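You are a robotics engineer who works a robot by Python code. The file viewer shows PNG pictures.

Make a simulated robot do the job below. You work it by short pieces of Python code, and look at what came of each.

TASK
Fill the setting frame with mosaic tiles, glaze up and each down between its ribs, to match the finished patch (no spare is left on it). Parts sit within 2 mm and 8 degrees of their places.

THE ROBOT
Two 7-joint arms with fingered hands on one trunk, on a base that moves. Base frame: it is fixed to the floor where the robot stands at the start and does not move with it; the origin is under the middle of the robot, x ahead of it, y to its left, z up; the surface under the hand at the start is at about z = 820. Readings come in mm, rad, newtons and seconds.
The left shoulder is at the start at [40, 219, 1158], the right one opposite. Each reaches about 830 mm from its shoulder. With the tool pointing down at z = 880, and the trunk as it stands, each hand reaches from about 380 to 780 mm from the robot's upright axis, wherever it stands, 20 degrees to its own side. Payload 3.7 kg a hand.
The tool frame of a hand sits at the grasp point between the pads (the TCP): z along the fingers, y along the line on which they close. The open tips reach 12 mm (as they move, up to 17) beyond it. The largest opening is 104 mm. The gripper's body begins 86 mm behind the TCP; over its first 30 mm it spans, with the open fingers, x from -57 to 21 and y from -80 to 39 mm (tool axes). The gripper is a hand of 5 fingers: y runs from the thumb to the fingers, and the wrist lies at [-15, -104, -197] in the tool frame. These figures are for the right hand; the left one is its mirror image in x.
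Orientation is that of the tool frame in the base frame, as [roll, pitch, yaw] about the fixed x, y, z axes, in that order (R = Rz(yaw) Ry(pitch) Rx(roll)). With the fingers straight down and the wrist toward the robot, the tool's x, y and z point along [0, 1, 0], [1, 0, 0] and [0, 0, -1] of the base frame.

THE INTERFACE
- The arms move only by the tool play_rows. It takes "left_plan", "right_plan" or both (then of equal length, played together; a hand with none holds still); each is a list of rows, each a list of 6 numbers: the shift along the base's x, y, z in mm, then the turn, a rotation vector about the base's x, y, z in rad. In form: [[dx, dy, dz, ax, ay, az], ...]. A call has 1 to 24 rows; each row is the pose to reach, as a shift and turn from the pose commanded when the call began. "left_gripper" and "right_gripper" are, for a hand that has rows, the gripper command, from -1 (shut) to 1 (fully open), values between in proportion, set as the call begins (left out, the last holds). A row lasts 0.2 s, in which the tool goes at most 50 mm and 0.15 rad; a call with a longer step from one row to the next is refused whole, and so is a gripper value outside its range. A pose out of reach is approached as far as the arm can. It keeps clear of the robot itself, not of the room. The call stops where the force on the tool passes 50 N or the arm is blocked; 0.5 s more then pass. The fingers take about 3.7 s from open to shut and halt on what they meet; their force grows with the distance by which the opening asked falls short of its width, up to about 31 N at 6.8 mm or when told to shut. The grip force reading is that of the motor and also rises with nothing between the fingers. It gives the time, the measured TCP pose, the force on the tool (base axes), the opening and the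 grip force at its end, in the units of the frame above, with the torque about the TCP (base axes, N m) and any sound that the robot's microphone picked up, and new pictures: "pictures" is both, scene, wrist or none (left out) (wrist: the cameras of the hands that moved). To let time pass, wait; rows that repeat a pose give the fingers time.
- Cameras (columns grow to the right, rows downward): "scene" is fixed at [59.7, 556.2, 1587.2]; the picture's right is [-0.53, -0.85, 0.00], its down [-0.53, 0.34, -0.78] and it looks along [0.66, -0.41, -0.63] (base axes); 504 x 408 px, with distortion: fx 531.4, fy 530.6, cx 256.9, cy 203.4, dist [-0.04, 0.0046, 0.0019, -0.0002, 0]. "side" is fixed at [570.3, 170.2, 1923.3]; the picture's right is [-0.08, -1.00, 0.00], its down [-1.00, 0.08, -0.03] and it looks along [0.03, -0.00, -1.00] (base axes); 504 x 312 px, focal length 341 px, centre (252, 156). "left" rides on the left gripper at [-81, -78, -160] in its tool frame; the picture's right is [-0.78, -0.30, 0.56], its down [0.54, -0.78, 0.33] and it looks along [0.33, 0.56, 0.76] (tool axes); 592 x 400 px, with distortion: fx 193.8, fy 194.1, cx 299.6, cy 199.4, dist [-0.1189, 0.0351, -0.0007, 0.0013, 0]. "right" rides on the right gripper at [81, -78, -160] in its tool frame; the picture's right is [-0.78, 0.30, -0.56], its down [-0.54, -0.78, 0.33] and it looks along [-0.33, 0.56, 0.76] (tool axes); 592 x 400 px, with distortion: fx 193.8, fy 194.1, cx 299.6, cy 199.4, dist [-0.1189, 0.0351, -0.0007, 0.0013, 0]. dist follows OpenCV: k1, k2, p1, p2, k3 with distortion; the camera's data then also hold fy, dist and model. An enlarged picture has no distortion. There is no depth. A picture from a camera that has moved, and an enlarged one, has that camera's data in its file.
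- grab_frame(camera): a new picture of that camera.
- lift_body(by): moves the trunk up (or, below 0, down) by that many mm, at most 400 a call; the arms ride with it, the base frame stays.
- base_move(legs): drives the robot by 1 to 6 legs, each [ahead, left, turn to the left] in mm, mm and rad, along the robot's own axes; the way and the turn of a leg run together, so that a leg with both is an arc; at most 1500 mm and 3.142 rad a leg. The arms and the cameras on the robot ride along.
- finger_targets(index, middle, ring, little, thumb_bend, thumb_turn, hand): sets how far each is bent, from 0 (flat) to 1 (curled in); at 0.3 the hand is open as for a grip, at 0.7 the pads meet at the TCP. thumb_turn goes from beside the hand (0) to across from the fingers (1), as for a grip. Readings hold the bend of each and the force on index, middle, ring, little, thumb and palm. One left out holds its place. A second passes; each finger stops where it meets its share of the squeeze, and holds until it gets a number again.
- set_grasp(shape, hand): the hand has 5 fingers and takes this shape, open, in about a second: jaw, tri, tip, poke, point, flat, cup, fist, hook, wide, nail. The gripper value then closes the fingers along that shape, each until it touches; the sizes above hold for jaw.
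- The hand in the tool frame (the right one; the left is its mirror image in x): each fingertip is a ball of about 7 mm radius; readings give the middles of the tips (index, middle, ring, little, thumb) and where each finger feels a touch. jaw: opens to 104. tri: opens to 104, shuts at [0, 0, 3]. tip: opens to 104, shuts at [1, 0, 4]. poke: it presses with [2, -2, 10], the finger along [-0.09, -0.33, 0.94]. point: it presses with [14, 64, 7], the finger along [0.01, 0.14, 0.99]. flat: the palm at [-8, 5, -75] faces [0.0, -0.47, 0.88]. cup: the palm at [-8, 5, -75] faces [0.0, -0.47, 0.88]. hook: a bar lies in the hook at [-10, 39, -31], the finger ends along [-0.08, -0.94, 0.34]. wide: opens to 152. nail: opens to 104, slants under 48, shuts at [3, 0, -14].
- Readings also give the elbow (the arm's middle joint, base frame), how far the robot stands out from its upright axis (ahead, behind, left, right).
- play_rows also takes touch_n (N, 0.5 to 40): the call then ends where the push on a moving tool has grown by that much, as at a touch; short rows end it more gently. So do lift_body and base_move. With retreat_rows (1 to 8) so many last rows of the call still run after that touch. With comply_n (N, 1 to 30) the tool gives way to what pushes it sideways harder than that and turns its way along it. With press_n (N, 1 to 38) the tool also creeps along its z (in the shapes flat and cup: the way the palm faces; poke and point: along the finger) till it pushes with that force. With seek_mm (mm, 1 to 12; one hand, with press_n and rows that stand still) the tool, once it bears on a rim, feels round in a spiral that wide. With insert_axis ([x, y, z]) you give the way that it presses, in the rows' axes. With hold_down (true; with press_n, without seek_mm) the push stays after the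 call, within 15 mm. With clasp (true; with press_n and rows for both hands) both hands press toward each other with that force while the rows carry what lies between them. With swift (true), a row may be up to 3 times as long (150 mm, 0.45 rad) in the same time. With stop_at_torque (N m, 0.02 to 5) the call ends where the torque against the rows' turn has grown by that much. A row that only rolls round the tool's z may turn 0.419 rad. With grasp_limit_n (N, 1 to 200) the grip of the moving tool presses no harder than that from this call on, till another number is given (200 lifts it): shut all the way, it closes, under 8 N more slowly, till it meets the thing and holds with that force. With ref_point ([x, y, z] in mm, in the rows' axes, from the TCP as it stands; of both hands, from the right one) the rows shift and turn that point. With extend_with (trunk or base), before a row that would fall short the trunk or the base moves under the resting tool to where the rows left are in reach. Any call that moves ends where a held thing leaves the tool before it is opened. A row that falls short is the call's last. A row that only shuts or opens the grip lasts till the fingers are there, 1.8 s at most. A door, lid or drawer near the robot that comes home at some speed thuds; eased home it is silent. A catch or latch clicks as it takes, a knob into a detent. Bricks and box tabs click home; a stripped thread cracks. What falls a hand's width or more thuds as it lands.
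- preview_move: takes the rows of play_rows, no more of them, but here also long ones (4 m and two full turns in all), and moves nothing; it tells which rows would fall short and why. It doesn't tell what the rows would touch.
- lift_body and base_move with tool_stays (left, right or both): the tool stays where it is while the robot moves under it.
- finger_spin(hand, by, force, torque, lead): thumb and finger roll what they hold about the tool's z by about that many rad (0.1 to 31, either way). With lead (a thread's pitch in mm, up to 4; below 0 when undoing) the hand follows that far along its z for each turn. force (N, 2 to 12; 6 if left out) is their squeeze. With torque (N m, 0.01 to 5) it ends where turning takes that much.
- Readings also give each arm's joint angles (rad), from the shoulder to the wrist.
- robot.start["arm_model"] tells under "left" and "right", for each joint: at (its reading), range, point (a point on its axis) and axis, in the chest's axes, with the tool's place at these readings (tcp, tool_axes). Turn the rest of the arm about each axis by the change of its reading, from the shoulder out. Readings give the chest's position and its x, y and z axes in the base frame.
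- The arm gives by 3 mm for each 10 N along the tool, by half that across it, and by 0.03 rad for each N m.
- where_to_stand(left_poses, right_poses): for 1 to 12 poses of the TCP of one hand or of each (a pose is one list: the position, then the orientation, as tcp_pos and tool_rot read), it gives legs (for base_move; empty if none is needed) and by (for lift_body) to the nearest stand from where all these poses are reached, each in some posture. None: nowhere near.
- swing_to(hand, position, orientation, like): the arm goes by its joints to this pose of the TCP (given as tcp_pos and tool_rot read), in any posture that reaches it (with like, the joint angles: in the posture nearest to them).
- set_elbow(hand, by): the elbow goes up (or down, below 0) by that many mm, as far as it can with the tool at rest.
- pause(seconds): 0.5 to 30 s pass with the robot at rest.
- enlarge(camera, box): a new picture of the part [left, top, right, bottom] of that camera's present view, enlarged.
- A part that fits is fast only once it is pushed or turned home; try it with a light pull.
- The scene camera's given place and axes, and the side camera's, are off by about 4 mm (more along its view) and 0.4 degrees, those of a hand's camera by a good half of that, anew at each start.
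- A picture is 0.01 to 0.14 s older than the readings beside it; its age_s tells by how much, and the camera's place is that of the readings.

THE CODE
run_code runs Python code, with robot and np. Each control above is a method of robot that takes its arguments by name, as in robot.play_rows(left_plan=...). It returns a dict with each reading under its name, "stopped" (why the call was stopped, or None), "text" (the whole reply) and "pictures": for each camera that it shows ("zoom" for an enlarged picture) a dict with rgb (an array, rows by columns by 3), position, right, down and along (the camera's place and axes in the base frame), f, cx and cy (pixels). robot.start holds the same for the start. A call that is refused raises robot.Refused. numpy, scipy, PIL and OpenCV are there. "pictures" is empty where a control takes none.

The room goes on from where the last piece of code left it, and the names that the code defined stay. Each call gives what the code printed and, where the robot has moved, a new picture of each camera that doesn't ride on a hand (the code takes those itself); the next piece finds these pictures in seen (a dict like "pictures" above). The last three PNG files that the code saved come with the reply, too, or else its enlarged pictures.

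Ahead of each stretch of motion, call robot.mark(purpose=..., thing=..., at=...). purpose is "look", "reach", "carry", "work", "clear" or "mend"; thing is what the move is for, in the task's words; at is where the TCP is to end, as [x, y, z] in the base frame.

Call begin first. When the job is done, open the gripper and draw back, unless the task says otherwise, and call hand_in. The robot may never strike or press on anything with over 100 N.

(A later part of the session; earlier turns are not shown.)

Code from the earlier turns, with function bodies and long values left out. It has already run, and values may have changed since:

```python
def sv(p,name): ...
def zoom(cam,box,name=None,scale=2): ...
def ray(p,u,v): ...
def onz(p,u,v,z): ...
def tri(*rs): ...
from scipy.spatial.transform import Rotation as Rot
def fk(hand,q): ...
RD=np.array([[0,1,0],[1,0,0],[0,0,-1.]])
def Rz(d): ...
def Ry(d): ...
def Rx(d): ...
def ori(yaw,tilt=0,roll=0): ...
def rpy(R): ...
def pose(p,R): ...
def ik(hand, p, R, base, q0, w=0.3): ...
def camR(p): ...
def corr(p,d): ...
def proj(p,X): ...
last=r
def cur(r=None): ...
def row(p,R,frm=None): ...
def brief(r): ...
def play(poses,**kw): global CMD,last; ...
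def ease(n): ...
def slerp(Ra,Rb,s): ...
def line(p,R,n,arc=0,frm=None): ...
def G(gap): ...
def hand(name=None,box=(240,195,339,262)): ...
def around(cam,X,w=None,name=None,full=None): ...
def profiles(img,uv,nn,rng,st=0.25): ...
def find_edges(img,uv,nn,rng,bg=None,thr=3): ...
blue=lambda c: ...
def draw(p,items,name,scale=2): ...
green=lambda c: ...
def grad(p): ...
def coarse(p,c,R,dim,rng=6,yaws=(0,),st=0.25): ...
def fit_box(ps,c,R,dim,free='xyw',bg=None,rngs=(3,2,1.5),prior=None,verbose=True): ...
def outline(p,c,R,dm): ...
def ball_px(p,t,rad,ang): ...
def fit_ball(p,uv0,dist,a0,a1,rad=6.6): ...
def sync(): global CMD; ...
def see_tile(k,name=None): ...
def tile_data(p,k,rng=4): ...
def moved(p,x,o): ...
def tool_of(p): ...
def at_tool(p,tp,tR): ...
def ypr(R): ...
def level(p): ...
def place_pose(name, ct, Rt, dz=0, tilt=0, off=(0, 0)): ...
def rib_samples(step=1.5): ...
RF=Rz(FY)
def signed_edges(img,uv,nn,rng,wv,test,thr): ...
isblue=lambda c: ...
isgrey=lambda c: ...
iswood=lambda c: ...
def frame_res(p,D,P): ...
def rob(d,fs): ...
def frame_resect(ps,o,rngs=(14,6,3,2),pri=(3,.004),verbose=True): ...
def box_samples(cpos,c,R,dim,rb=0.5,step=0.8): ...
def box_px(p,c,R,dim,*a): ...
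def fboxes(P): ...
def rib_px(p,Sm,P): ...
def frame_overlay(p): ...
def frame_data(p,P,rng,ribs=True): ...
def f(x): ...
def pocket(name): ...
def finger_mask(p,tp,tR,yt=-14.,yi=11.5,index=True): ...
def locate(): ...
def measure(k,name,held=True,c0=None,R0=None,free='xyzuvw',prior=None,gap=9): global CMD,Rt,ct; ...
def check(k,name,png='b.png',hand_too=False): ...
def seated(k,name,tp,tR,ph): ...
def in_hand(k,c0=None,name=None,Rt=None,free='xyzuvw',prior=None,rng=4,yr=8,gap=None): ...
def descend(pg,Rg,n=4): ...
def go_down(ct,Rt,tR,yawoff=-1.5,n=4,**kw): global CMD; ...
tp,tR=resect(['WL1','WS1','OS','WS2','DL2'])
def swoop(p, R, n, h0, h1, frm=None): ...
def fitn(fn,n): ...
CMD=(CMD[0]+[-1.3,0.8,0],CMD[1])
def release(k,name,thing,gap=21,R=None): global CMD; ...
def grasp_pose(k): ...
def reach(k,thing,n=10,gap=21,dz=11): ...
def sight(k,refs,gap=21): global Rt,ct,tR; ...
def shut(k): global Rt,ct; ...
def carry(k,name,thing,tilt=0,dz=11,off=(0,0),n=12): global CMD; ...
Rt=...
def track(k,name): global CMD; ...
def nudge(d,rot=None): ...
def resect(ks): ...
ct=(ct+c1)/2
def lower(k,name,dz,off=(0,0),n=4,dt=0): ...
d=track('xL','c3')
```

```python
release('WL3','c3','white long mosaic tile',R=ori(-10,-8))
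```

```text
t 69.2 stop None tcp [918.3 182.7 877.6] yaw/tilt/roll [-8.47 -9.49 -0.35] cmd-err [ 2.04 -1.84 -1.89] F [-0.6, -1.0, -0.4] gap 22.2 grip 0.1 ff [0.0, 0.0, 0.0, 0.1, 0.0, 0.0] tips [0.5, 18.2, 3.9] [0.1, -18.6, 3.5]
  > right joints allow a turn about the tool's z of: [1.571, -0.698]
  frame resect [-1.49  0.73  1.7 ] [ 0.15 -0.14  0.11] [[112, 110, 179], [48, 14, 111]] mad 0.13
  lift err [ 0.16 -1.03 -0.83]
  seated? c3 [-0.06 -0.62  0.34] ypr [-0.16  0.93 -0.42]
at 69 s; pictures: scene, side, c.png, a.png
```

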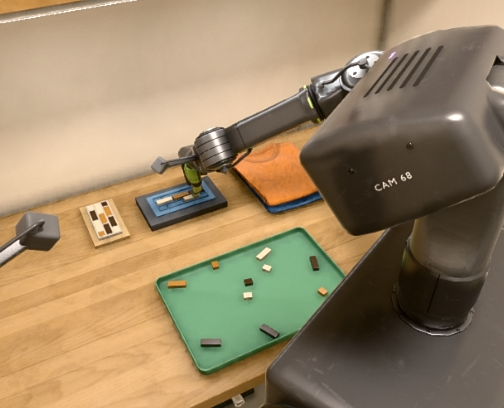

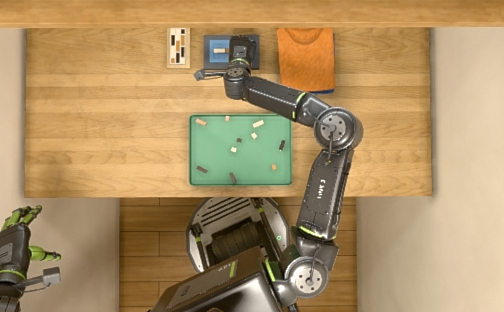

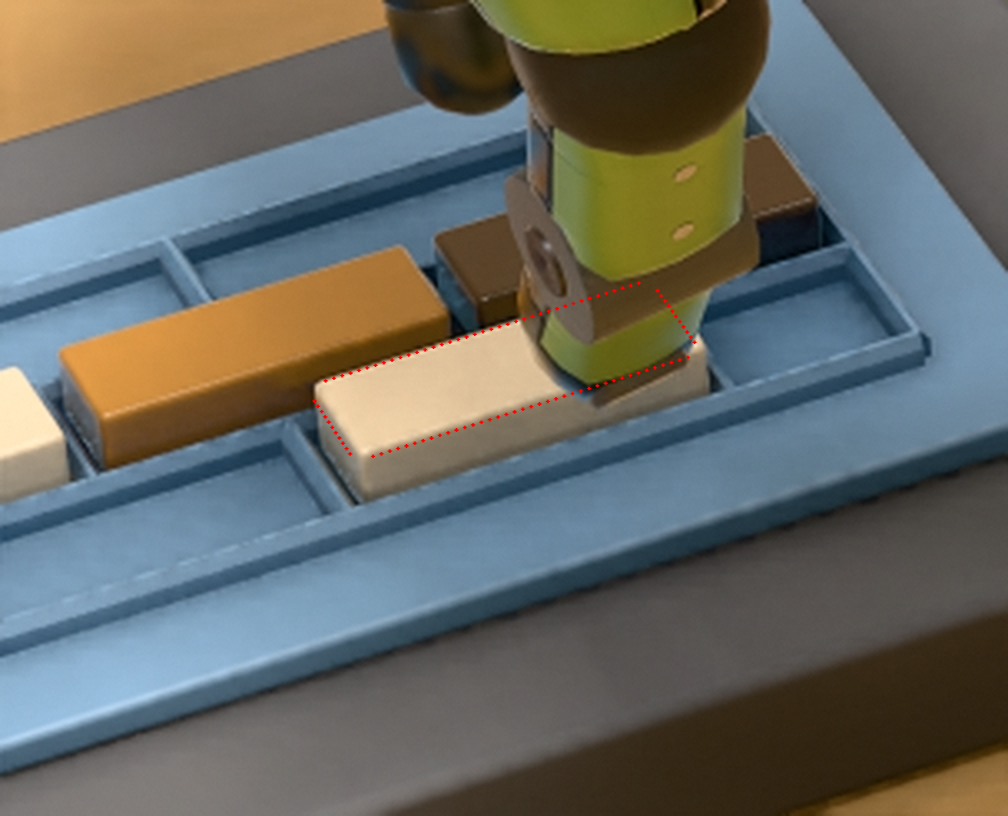

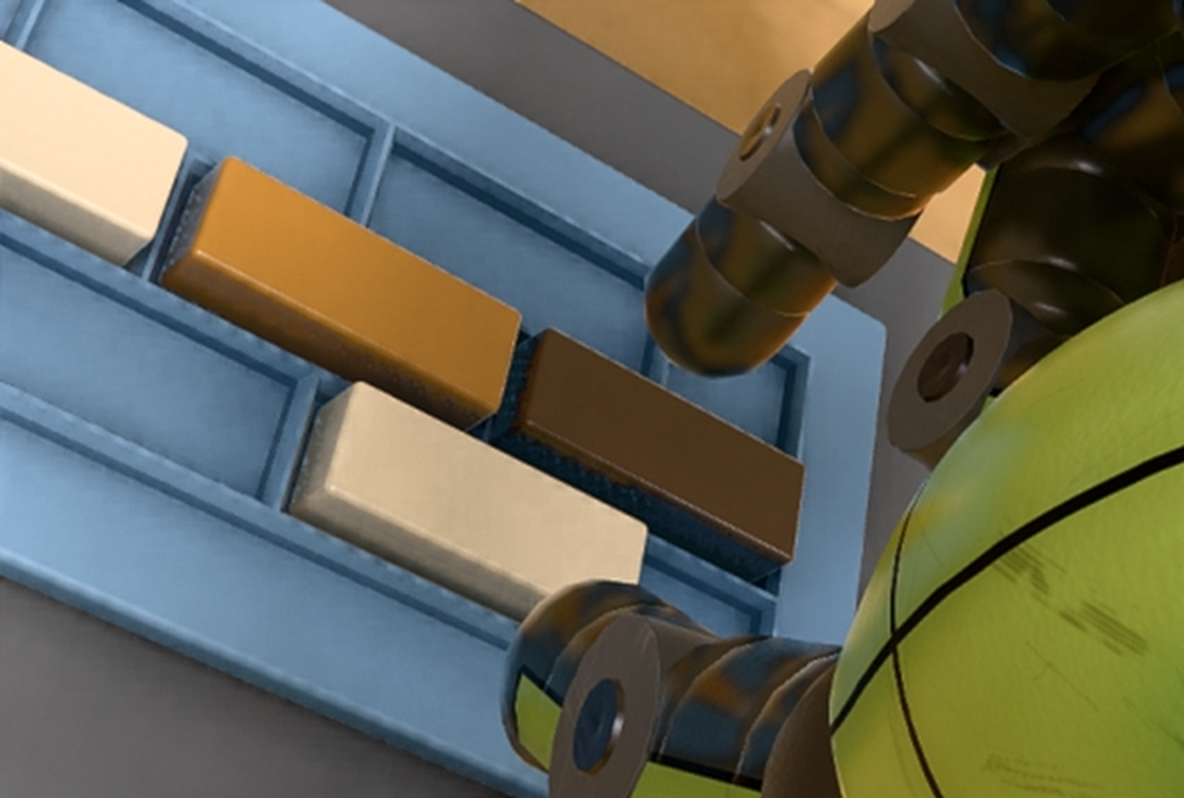

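```python
LEFT=['OL1','OS_sp','WL1','WS1','DS','WS2','DL1','DL3','DL4','OS']
def fetch(k,thing,refs):
    pg,Rg=grasp_pose(k)
    pv=robot.preview_move(right_plan=[row(p,R,CMD) for p,R in fitn(lambda n:swoop(pg+[0,0,11],Rg,n,2,20),10)]+[row(pg,Rg,CMD)])
    if 'every row' not in pv['text']: print(pv['text']); return
    reach(k,thing); return sight(k,refs)
fetch('OS','orange short mosaic tile',['OS','DL4','WS2','WL1','WS1','DS','DL1','OS_sp'])
```

```text
t 72.6 stop None tcp [560.5  98.2 849. ] yaw/tilt/roll [-81.    -0.72  -0.06] cmd-err [1.53 2.1  1.61] F [0.1, 0.1, 0.2] gap 22.2 grip 0.1 ff [0.0, 0.0, 0.0, 0.0, 0.0, 0.0] tips [0.5, 18.2, 3.9] [0.1, -18.6, 3.5]
  > right joints allow a turn about the tool's z of: [3.665, -0.349]
  read [560.5  98.2 849. ] by cam [560.05  97.3  848.68] true [560.72  97.75 847.86] [-81.13  -0.59   0.  ] {'OS': [0.7, -0.3], 'WS2': [0.0, -0.2], 'WL1': [0.5, 0.0], 'WS1': [0.9, 1.1], 'DS': [-2.3, -0.2], 'DL1': [-1.1, 0.0]}
  by map [-2.84  0.95 23.03]
  fit c [  0.59  -2.66 -22.76] ypr [2.26 0.59 0.02] dim [12.  15.5  8. ] n [73] mad 0.13
  tile in tool [-2.66  0.59 22.76]
  fit c [  0.72  -2.78 -23.03] ypr [2.28 0.59 0.02] dim [12.  15.5  8. ] n [73] mad 0.14
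  tile in tool [-2.78  0.72 23.03]
at 73 s; pictures: scene, side, b.png, a.png
```

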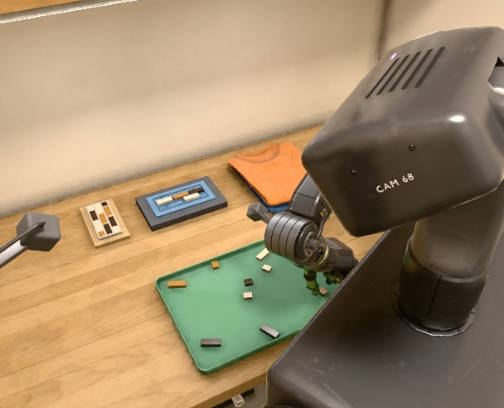

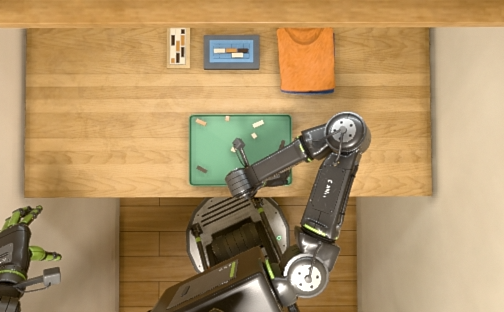

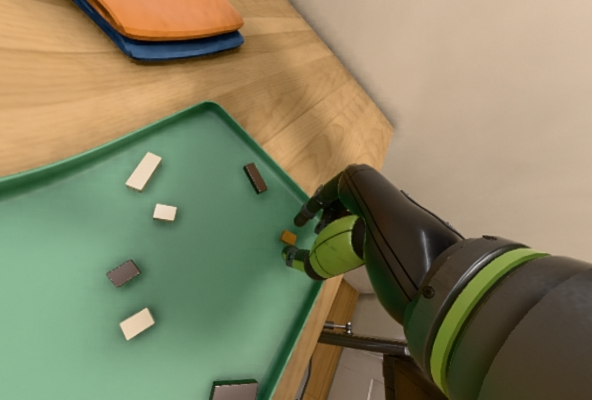

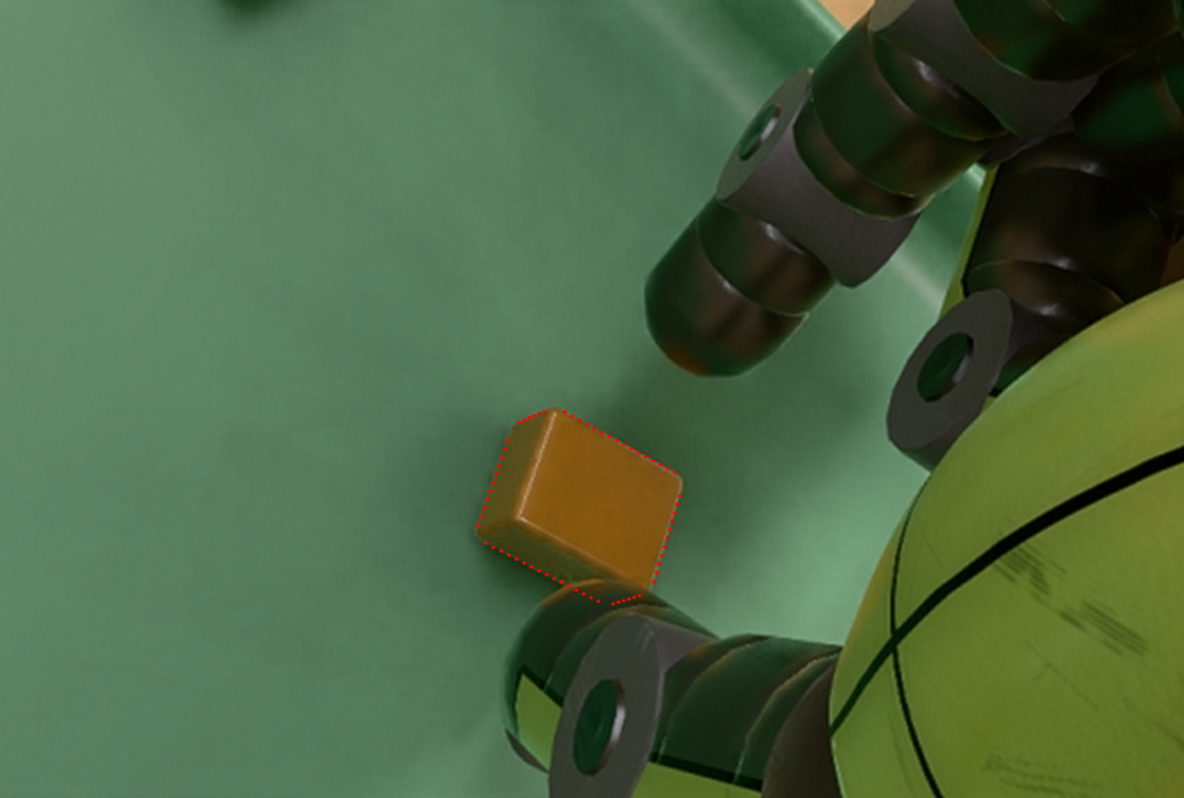

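```python
def take(k,name,thing,refs,tilt,yaw_in=0.0):
    global ct,Rt
    go_down(ct,Rt,tR,n=3)
    c1=sight(k,refs)
    if k[0]!='D': ct=(2*ct+c1)/3
    if 10.5<ct[2]<12.1 and abs(ct[1]+0.8)<2.6 and abs(ct[0])<2.5: finish(k,name,thing,tilt,yaw_in)
def finish(k,name,thing,tilt,yaw_in=0.0):
    global ct,Rt
    if shut(k):
        Rt=RD.T@Rz(yaw_in)
        carry(k,name,thing,tilt=tilt,dz=12,off=(np.sign(tilt)*1.9,0))
take('OS','c4','orange short mosaic tile',['OS','WS2','WL1','WS1','DS','DL1'],-15)
```

```text
t 73.7 stop None tcp [556.6  95.5 837.1] yaw/tilt/roll [-80.26  -0.38  -0.23] cmd-err [-1.73 -0.65 -0.38] F [-0.9, 0.1, 0.8] gap 22.2 grip 0.1 ff [0.0, 0.1, 0.1, 0.1, 0.0, 0.0] tips [0.5, 18.2, 3.9] [0.1, -18.6, 3.5]
  > right joints allow a turn about the tool's z of: [3.665, -0.349]
  read [556.6  95.5 837.1] by cam [557.39  94.31 835.74] true [558.06  94.91 836.4 ] [-80.27  -0.26  -0.23] {'OS': [0.4, -0.9], 'WS2': [0.0, 0.4], 'WL1': [1.5, -0.3], 'WS1': [0.8, 2.0], 'DS': [-2.0, -0.7], 'DL1': [-1.5, 0.3]}
  by map [ 0.3  -1.26 11.56]
  fit c [ -1.57   0.42 -11.37] ypr [1.23 0.25 0.24] dim [12.  15.5  8. ] n [77] mad 0.14
  tile in tool [ 0.42 -1.57 11.37]
  fit c [ -1.48   0.34 -11.56] ypr [1.26 0.25 0.24] dim [12.  15.5  8. ] n [77] mad 0.13
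  tile in tool [ 0.34 -1.48 11.56]
t 75.0 stop None tcp [557.4  96.3 835.9] yaw/tilt/roll [-80.26  -0.38  -0.23] cmd-err [-0.93  0.15 -1.58] F [-0.1, -0.2, 0.0] gap 9.1 grip 2.6 ff [2.6, 0.1, 0.0, 0.0, 2.7, 0.1] tips [0.9, 10.0, 4.4] [0.2, -12.7, 3.3]
  > right_mean force: [-0.03, -0.22, 1.2]
  > right_touch: [[0.9, 5.0, 4.7], -, -, -, [0.8, -6.9, 5.4]]
  > right joints allow a turn about the tool's z of: [3.665, -0.349]
  fit c [ -1.46   0.17 -11.49] ypr [2.49 0.25 0.23] dim [12.  15.5  8. ] n [48] mad 0.15
  tile in tool [ 0.17 -1.46 11.49]
t 78.8 stop None tcp [918.1 154.2 867.4] yaw/tilt/roll [ -4.23 -14.76  -0.  ] cmd-err [ 2.   -2.65  0.33] F [0.0, 0.1, -0.9] gap 9.0 grip 2.7 ff [2.7, 0.0, 0.0, 0.0, 2.6, 0.0] tips [0.9, 10.0, 4.4] [0.2, -12.7, 3.3]
  > right_touch: [[0.9, 4.8, 3.5], -, -, -, [0.4, -7.0, 5.1]]
  > right joints allow a turn about the tool's z of: [1.92, -0.698]
  frame resect [-2.6   0.63 -0.15] [ 0.02 -0.1   0.19] [[78, 103, 175], [23, 25, 79]] mad 0.1
  tool [916.54 155.11 867.42] [ -4.21 -14.73   0.14] | tile vs pocket [-2.76 -0.61 14.4 ] ypr [  0.44 -15.82   0.64] in tool [ 1.24 -2.26  9.15] [46, 34]
at 79 s; pictures: scene, side, c.png, a.png, b.png
```

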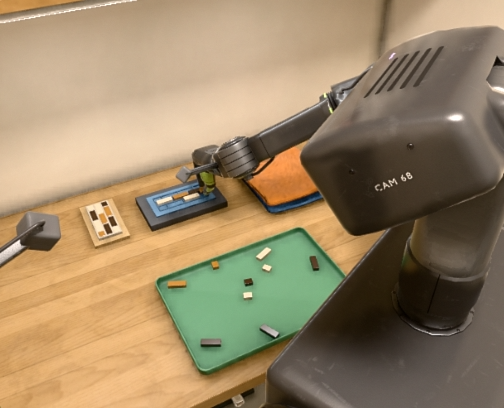

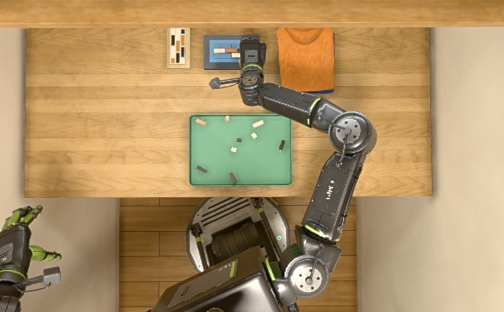

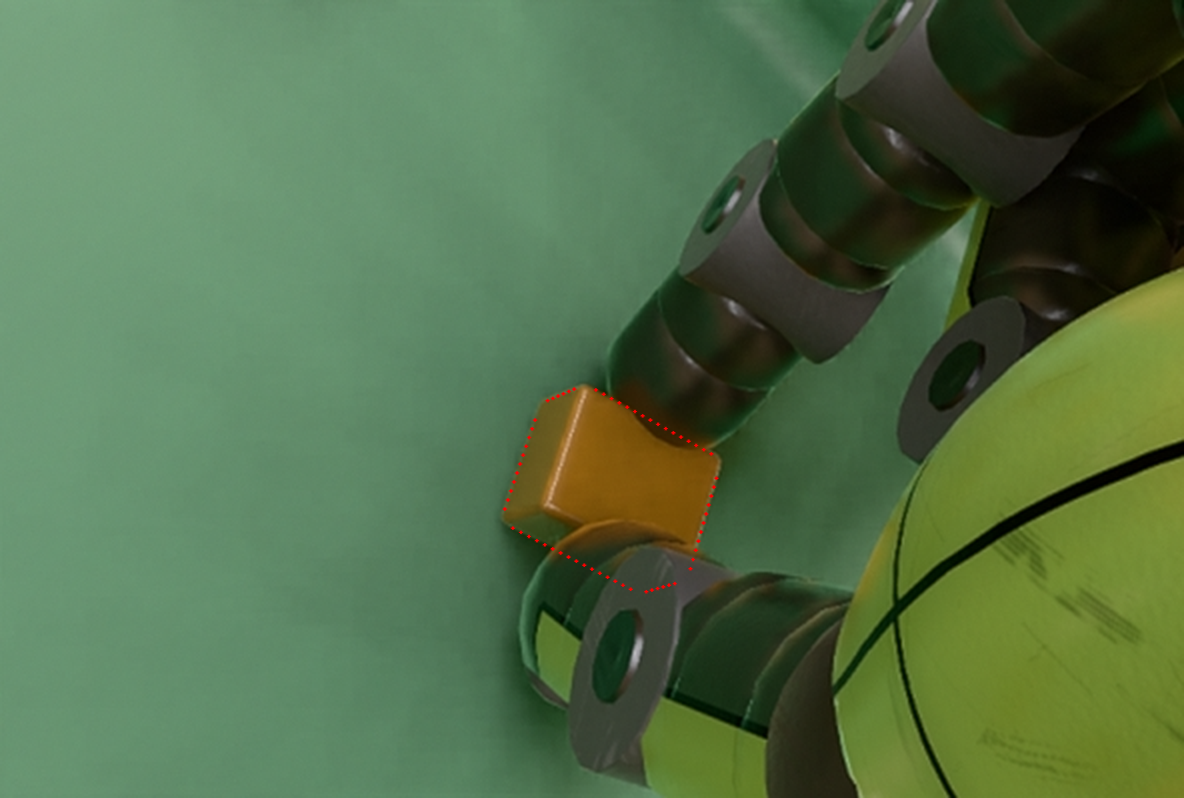

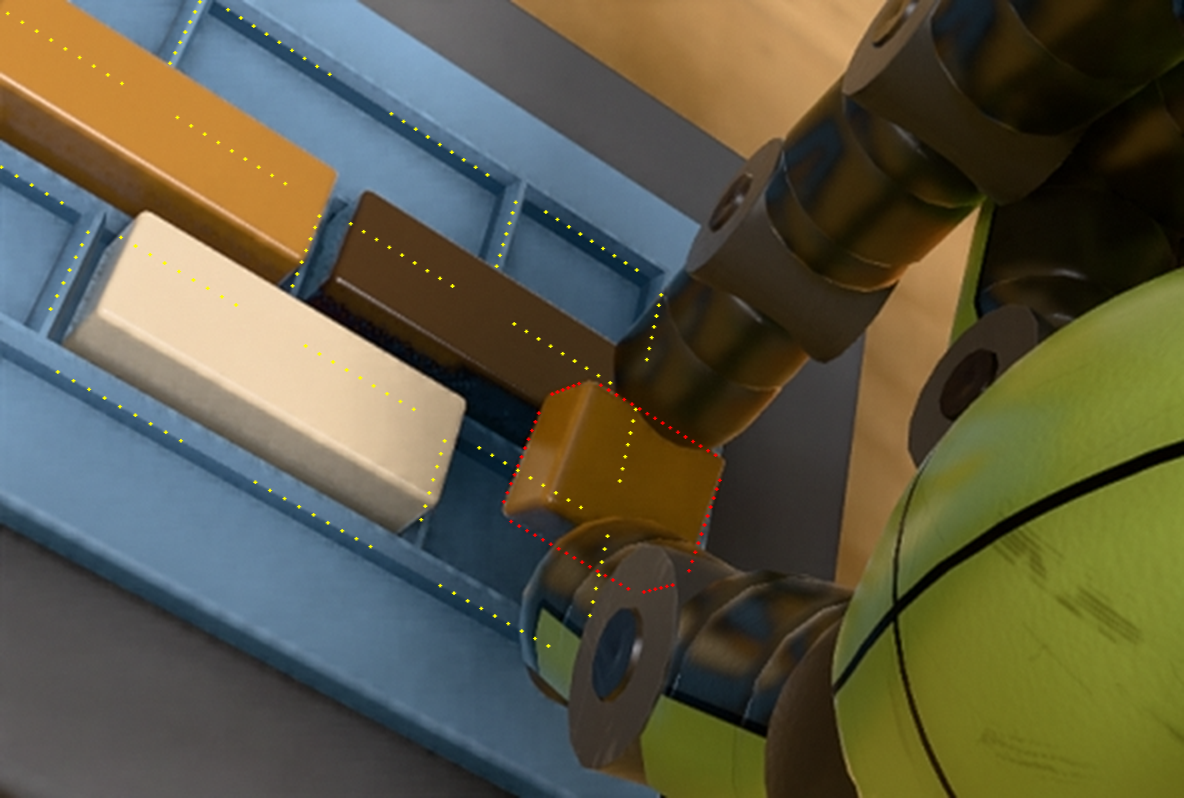

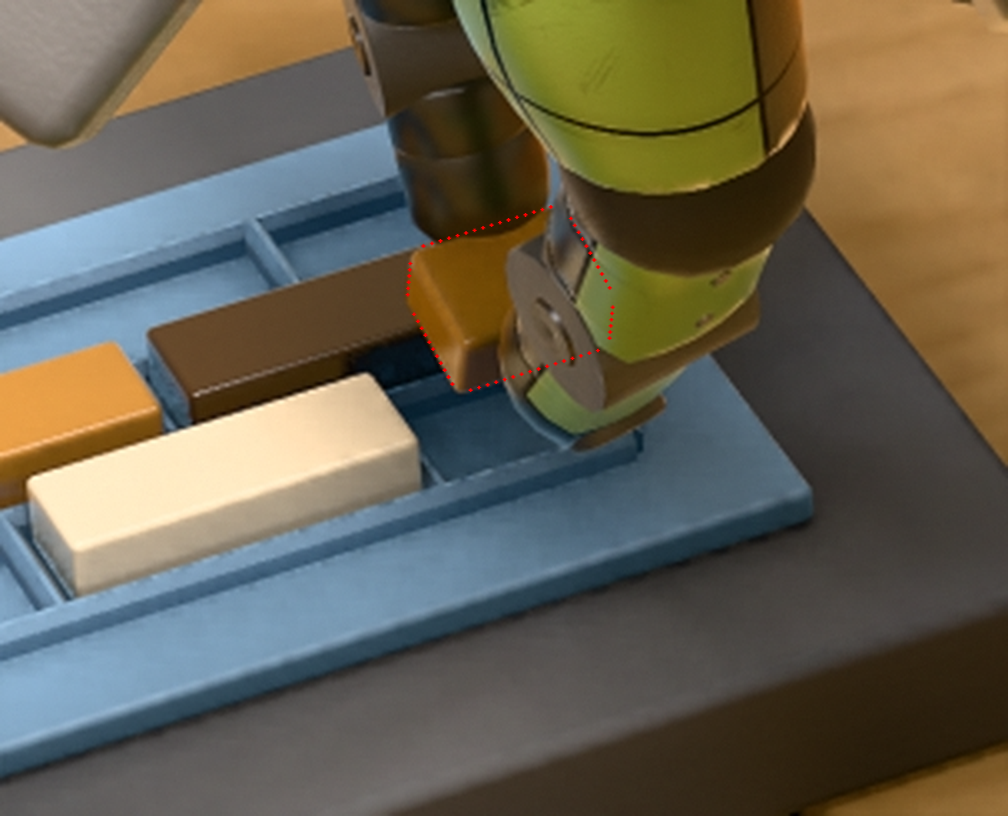

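```python
def regrip_fit(k,z):
    global ct,Rt
    d=z-ct[2]; c0=ct+np.array([-.47,.46,1])*d
    ct,Rt=in_hand('x'+k[1],c0,name='c.png',Rt=RD.T@Ry(-1),free='xyuvw',prior=dict(u=.7,v=1.),gap=9,rng=1.5,yr=4)
regrip_fit('OS',11.3); track('xS','c4')
lower('xS','c4',4.8,off=(-2.0,0));
```

```text
fit c [ -1.13   0.29 -11.3 ] ypr [-0.12 -1.11  0.1 ] dim [12.  15.5  8. ] n [44] mad 0.14
  tile in tool [ 0.29 -1.13 11.3 ]
  frame resect [-2.6   0.63 -0.14] [ 0.02 -0.1   0.19] [[78, 103, 175], [23, 25, 79]] mad 0.1
  tool [916.54 155.11 867.42] [ -4.21 -14.73   0.14] | tile vs pocket [-1.12 -1.55 12.61] ypr [  0.06 -15.84   0.27]
  bottom corners [[5.7, 6.2, 14.4], [5.8, -9.3, 14.4], [-5.8, 6.2, 11.2], [-5.8, -9.3, 11.1]]
  move [-0.88  1.59 -7.81]
t 79.8 stop None tcp [917.5 155.5 860.6] yaw/tilt/roll [ -4.32 -14.76   0.12] cmd-err [ 1.72 -1.27  0.99] F [-0.7, 0.9, 0.4] gap 9.0 grip 2.4 ff [2.7, 0.0, 0.0, 0.0, 2.6, 0.0] tips [0.9, 10.0, 4.4] [0.2, -12.7, 3.3]
  > right_touch: [[0.8, 4.8, 4.6], -, -, -, [0.0, -6.3, 4.8]]
  > right joints allow a turn about the tool's z of: [1.92, -0.698]
  frame resect [-3.46  1.02  0.47] [ 0.12 -0.05  0.24] [[77, 97, 174], [29, 22, 69]] mad 0.1
  tool [915.86 156.36 860.26] [ -4.28 -14.78   0.23] | tile vs pocket [-1.88 -0.34  5.46] ypr [ -0.01 -15.89   0.36]
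  bottom corners [[5.0, 7.4, 7.3], [5.0, -8.1, 7.2], [-6.6, 7.4, 4.0], [-6.5, -8.1, 3.9]]
at 80 s; pictures: scene, side, c.png, a.png, b.png
```

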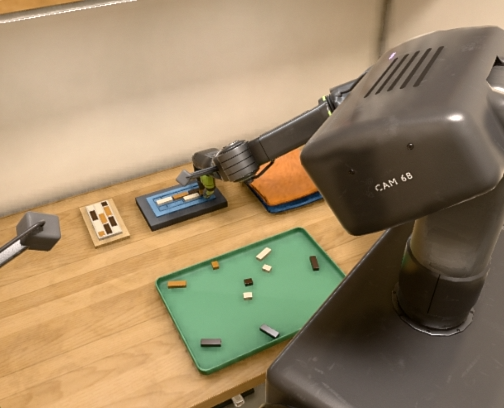

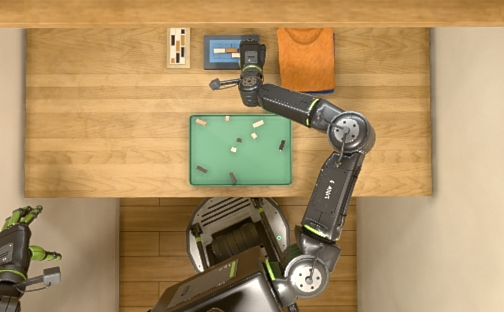

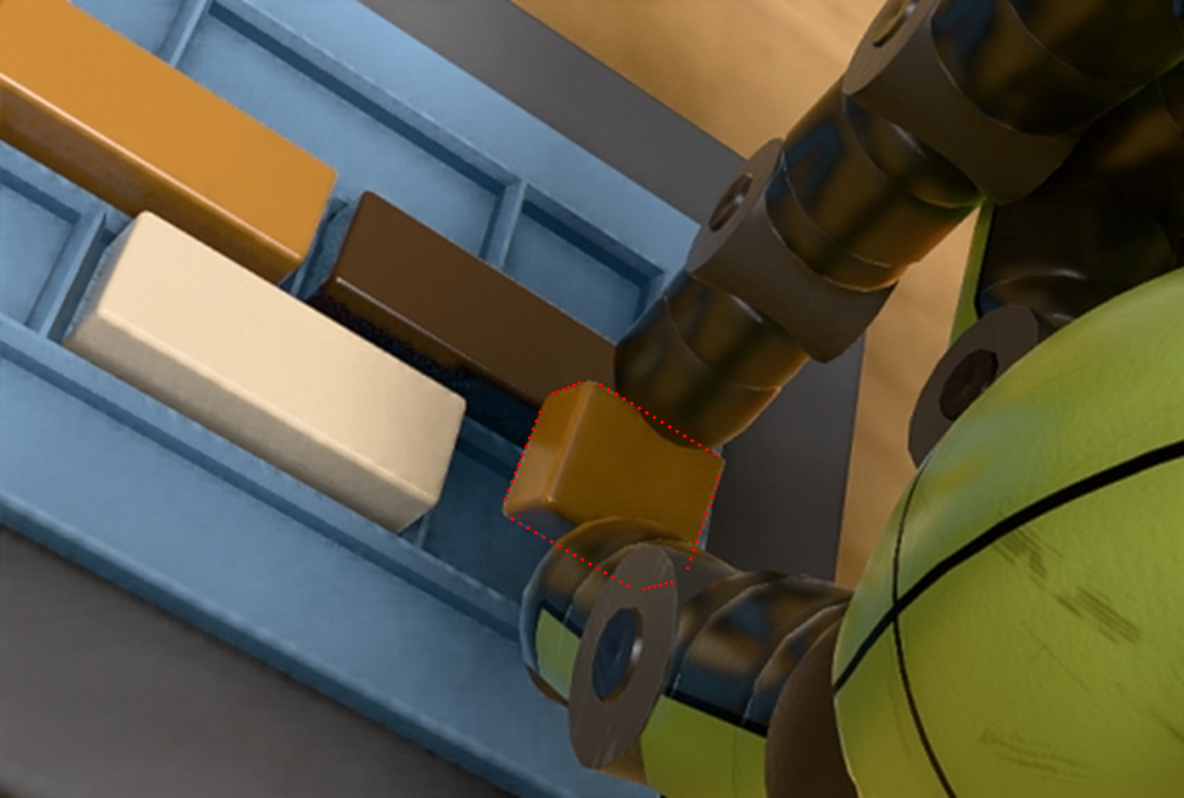

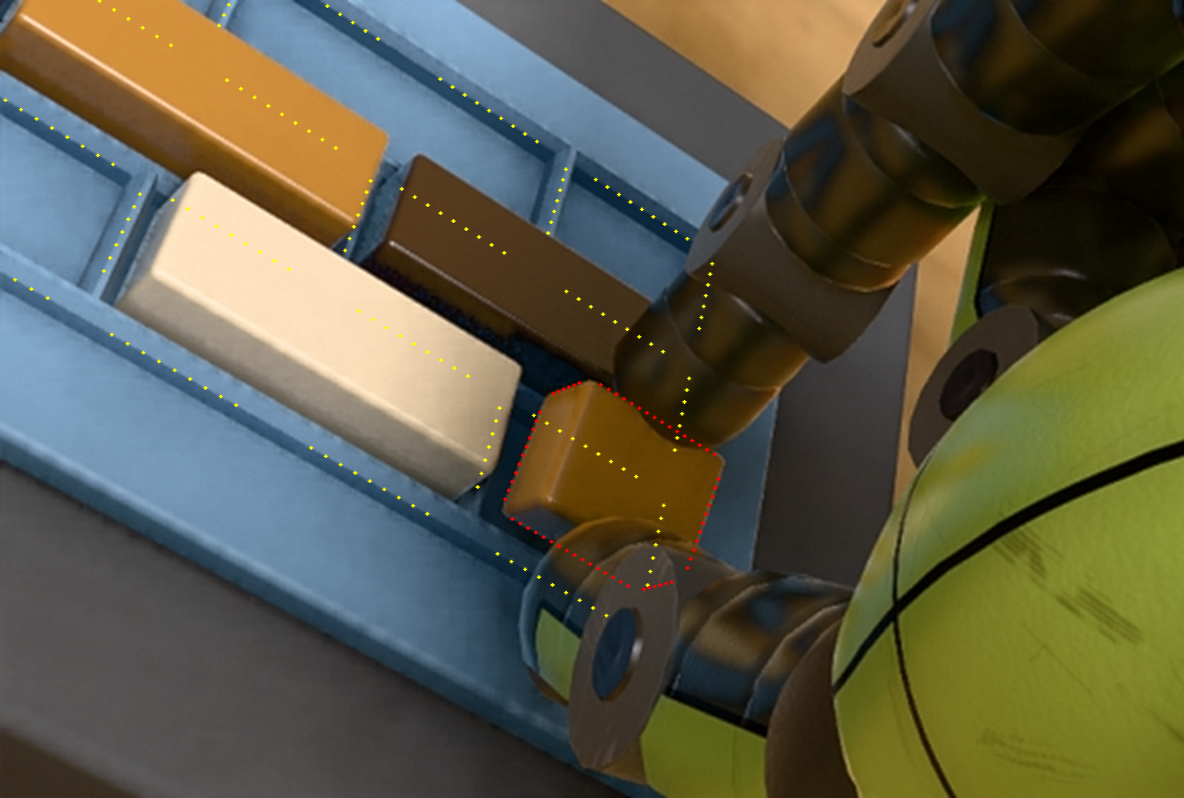

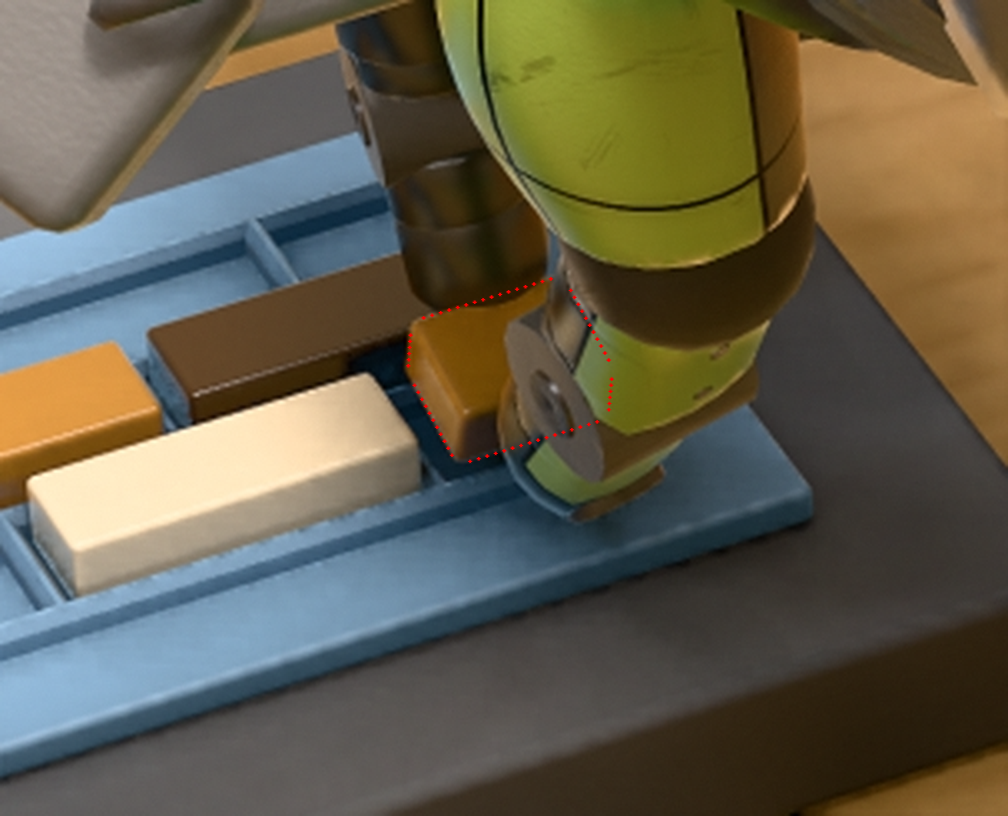

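```python
release('OS','c4','orange short mosaic tile',R=ori(-10,-8))
```

```text
t 82.0 stop None tcp [915.9 156.7 880.9] yaw/tilt/roll [-8.69 -9.95 -0.06] cmd-err [0.04 0.34 0.64] F [-0.1, 0.4, -0.7] gap 20.1 grip 0.0 ff [0.0, 0.0, 0.0, 0.0, 0.0, 0.0] tips [0.8, 18.0, 4.2] [0.1, -18.2, 2.6]
  > right joints allow a turn about the tool's z of: [1.745, -0.698]
  frame resect [-2.05  0.47 -0.15] [ 0.2  -0.06  0.2 ] [[88, 109, 181], [41, 26, 87]] mad 0.12
  lift err [-0.44  1.08  0.23]
  seated? c4 [0.37 0.41 0.26] ypr [-0.1   2.91 -0.18]
at 82 s; pictures: scene, side, c.png, a.png
```

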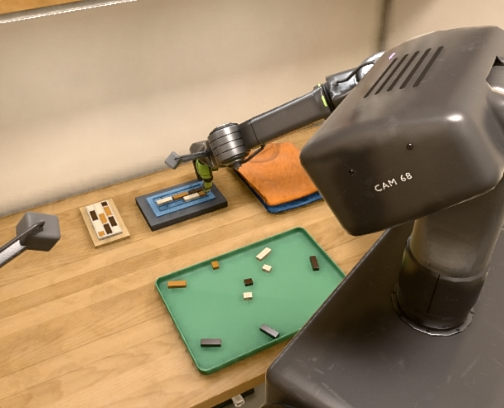

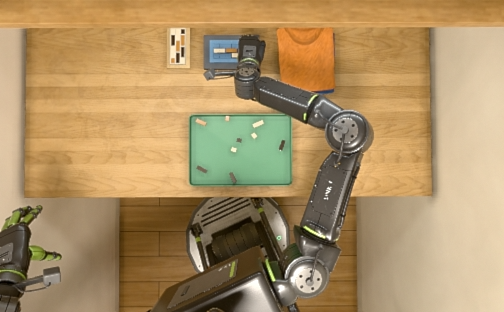

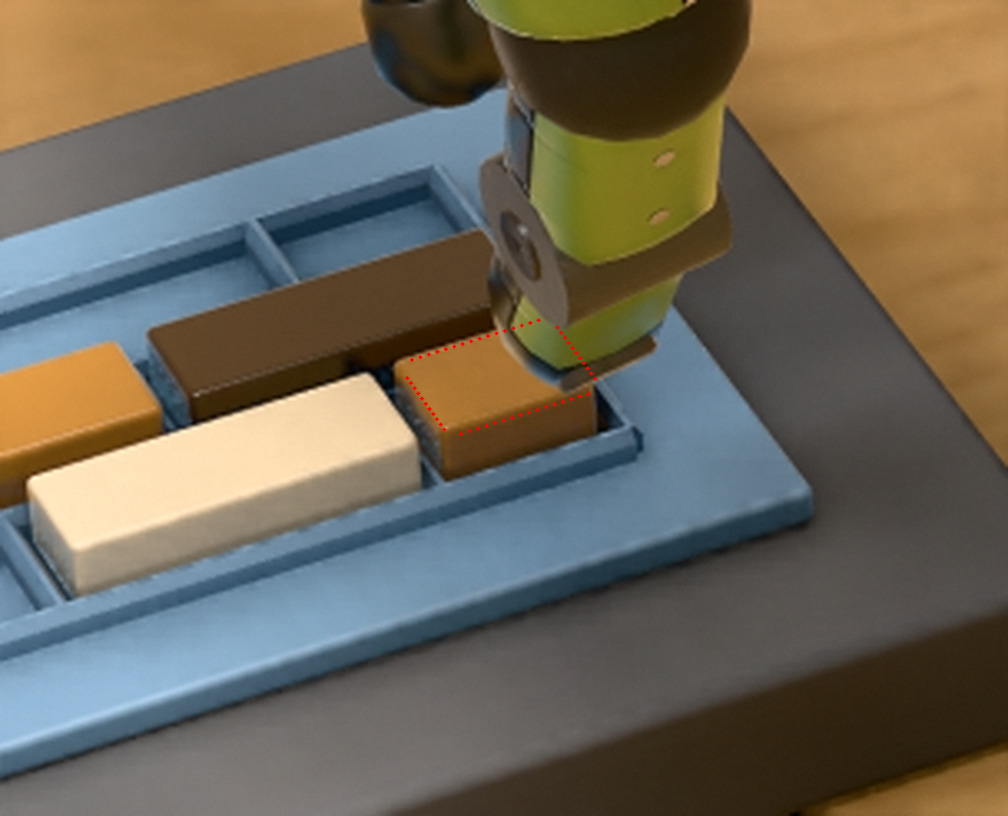

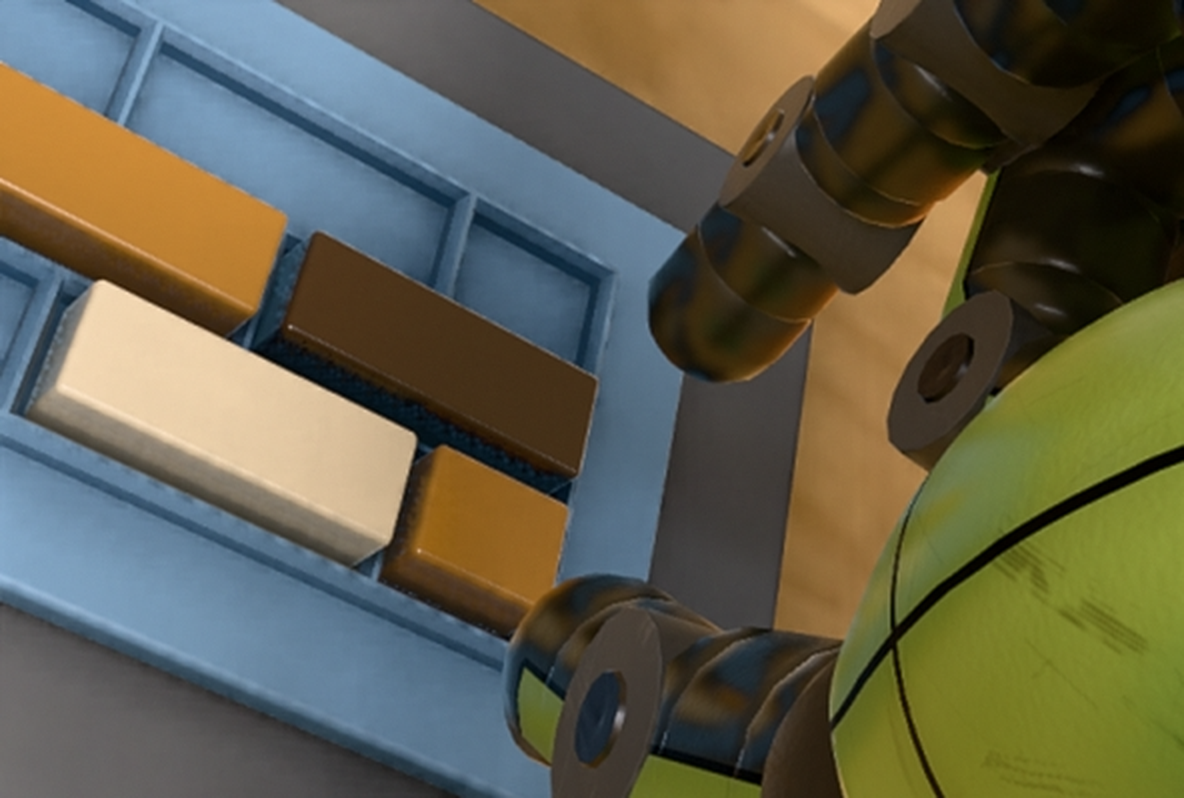

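```python
fetch('DL4','dark long mosaic tile',['DL4','DL3','WS2','WL1','WS1','DS','OS_sp','OL1'])
```

```text
t 85.9 stop None tcp [539.2 225.2 844.3] yaw/tilt/roll [-70.57  -0.32  -0.34] cmd-err [ 2.9  -4.15 -3.19] F [0.3, 0.5, -0.5] gap 20.1 grip 0.0 ff [0.1, 0.0, 0.0, 0.1, 0.0, 0.0] tips [0.8, 18.0, 4.2] [0.1, -18.2, 2.6]
  > right joints allow a turn about the tool's z of: [3.316, -0.873]
  read [539.2 225.2 844.3] by cam [539.52 226.49 845.97] true [540.19 225.86 845.58] [-70.73  -0.19  -0.29] {'DL4': [0.2, 0.0], 'DL3': [0.5, -0.4], 'WS2': [-0.4, 0.4], 'WL1': [1.2, -0.4], 'WS1': [1.1, 0.8], 'DS': [-1.3, -0.6], 'OS_sp': [-1.0, 0.4]}
  by map [-3.27 -4.84 20.64]
  fit c [ -4.85  -2.99 -20.86] ypr [1.35 0.19 0.3 ] dim [12.  34.5  8. ] n [102] mad 0.12
  tile in tool [-2.99 -4.85 20.86]
  fit c [ -4.95  -2.91 -20.64] ypr [1.34 0.19 0.3 ] dim [12.  34.5  8. ] n [101] mad 0.11
  tile in tool [-2.91 -4.95 20.64]
at 86 s; pictures: scene, side, b.png, a.png
```

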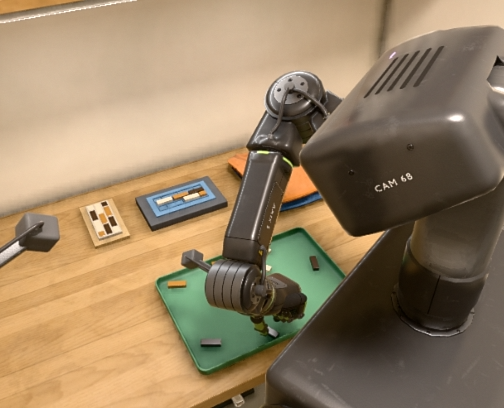

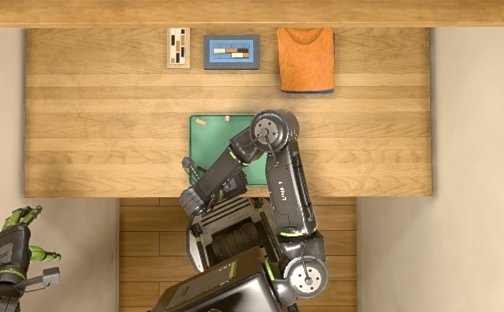

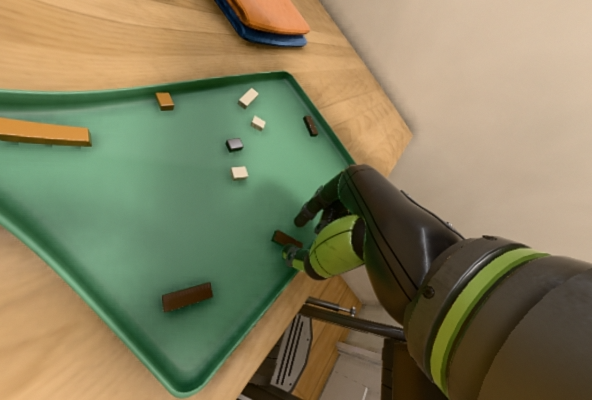

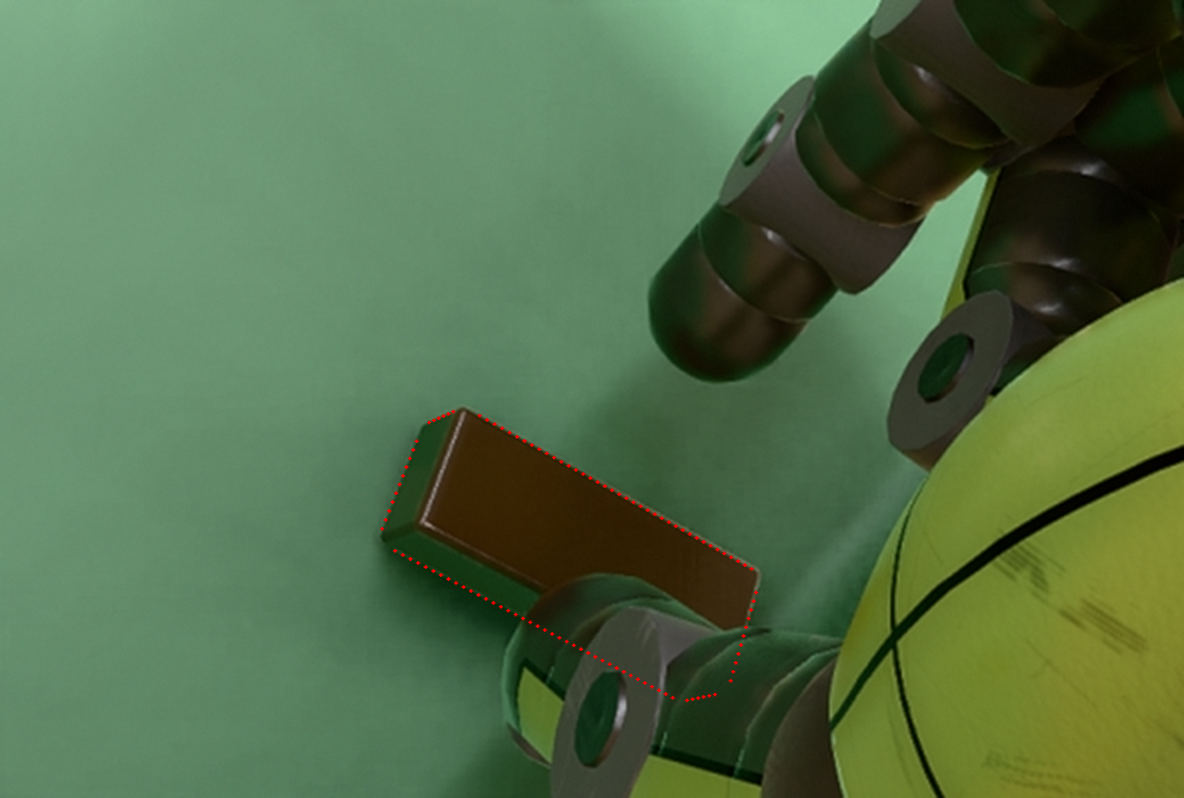

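```python
print(last['right_joint angles'],last['chest position'])
def carry(k,name,thing,tilt=0,dz=11,off=(0,0),n=12):
    global CMD
    ph_,Rh_=place_pose(name,ct,Rt,dz,tilt,off)
    robot.mark(purpose='carry',thing=thing,at=[float(x) for x in ph_-[0,0,dz-4.5]])
    fz=lambda:(last['right_fingertips'][0][2]+last['right_fingertips'][4][2])/2
    z0=fz(); sync(); CMD=(CMD[0]+[-1.0,0.3,0],CMD[1])
    r=play(fitn(lambda n:swoop(ph_,Rh_,n,36,12),n))
    if not r['stopped']:
        z=ct[2]+fz()-z0; print('  z expected',z)
        if k[1]=='L': in_hand('xL',ct,Rt=RD.T@Ry(-1),prior=dict(z=2,u=.7,v=1.),gap=9,rng=2,yr=4)
        regrip_fit(k,z); track(k,name)
ct=ct+[0.7,0.9,0.3]
take('DL4','c2','dark long mosaic tile',['DL4','DL3','WS2','WL1','WS1','DS','OS_sp'],-15)
```

```text
[1.688, 0.284, -2.112, 2.182, -1.557, 1.707, 0.323] [215.1, 263.8, 1156.5]
t 87.0 stop None tcp [535.3 231.3 837.3] yaw/tilt/roll [-71.04  -0.49   0.06] cmd-err [-0.92  3.71  2.44] F [0.1, 0.4, 0.9] gap 20.1 grip 0.1 ff [0.0, 0.0, 0.1, 0.0, 0.1, 0.1] tips [0.8, 18.0, 4.2] [0.1, -18.2, 2.6]
  > right joints allow a turn about the tool's z of: [3.316, -1.047]
  read [535.3 231.3 837.3] by cam [535.79 228.32 838.01] true [536.17 229.91 837.14] [-71.05  -0.45   0.15] {'DL4': [0.1, 0.4], 'DL3': [0.4, -0.6], 'WS2': [-0.5, 0.4], 'WL1': [1.3, -0.0], 'WS1': [0.9, 1.0], 'DS': [-1.0, -0.6], 'OS_sp': [-1.1, -0.1]}
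  by map [-0.94  0.29 12.2 ]
  fit c [  0.77  -0.94 -13.24] ypr [ 1.79  0.45 -0.13] dim [12.  34.5  8. ] n [128] mad 0.16
  tile in tool [-0.94  0.77 13.24]
  fit c [  0.28  -0.58 -12.2 ] ypr [ 1.7   0.45 -0.13] dim [12.  34.5  8. ] n [128] mad 0.18
  tile in tool [-0.58  0.28 12.2 ]
at 87 s; pictures: scene, side, b.png, a.png
```

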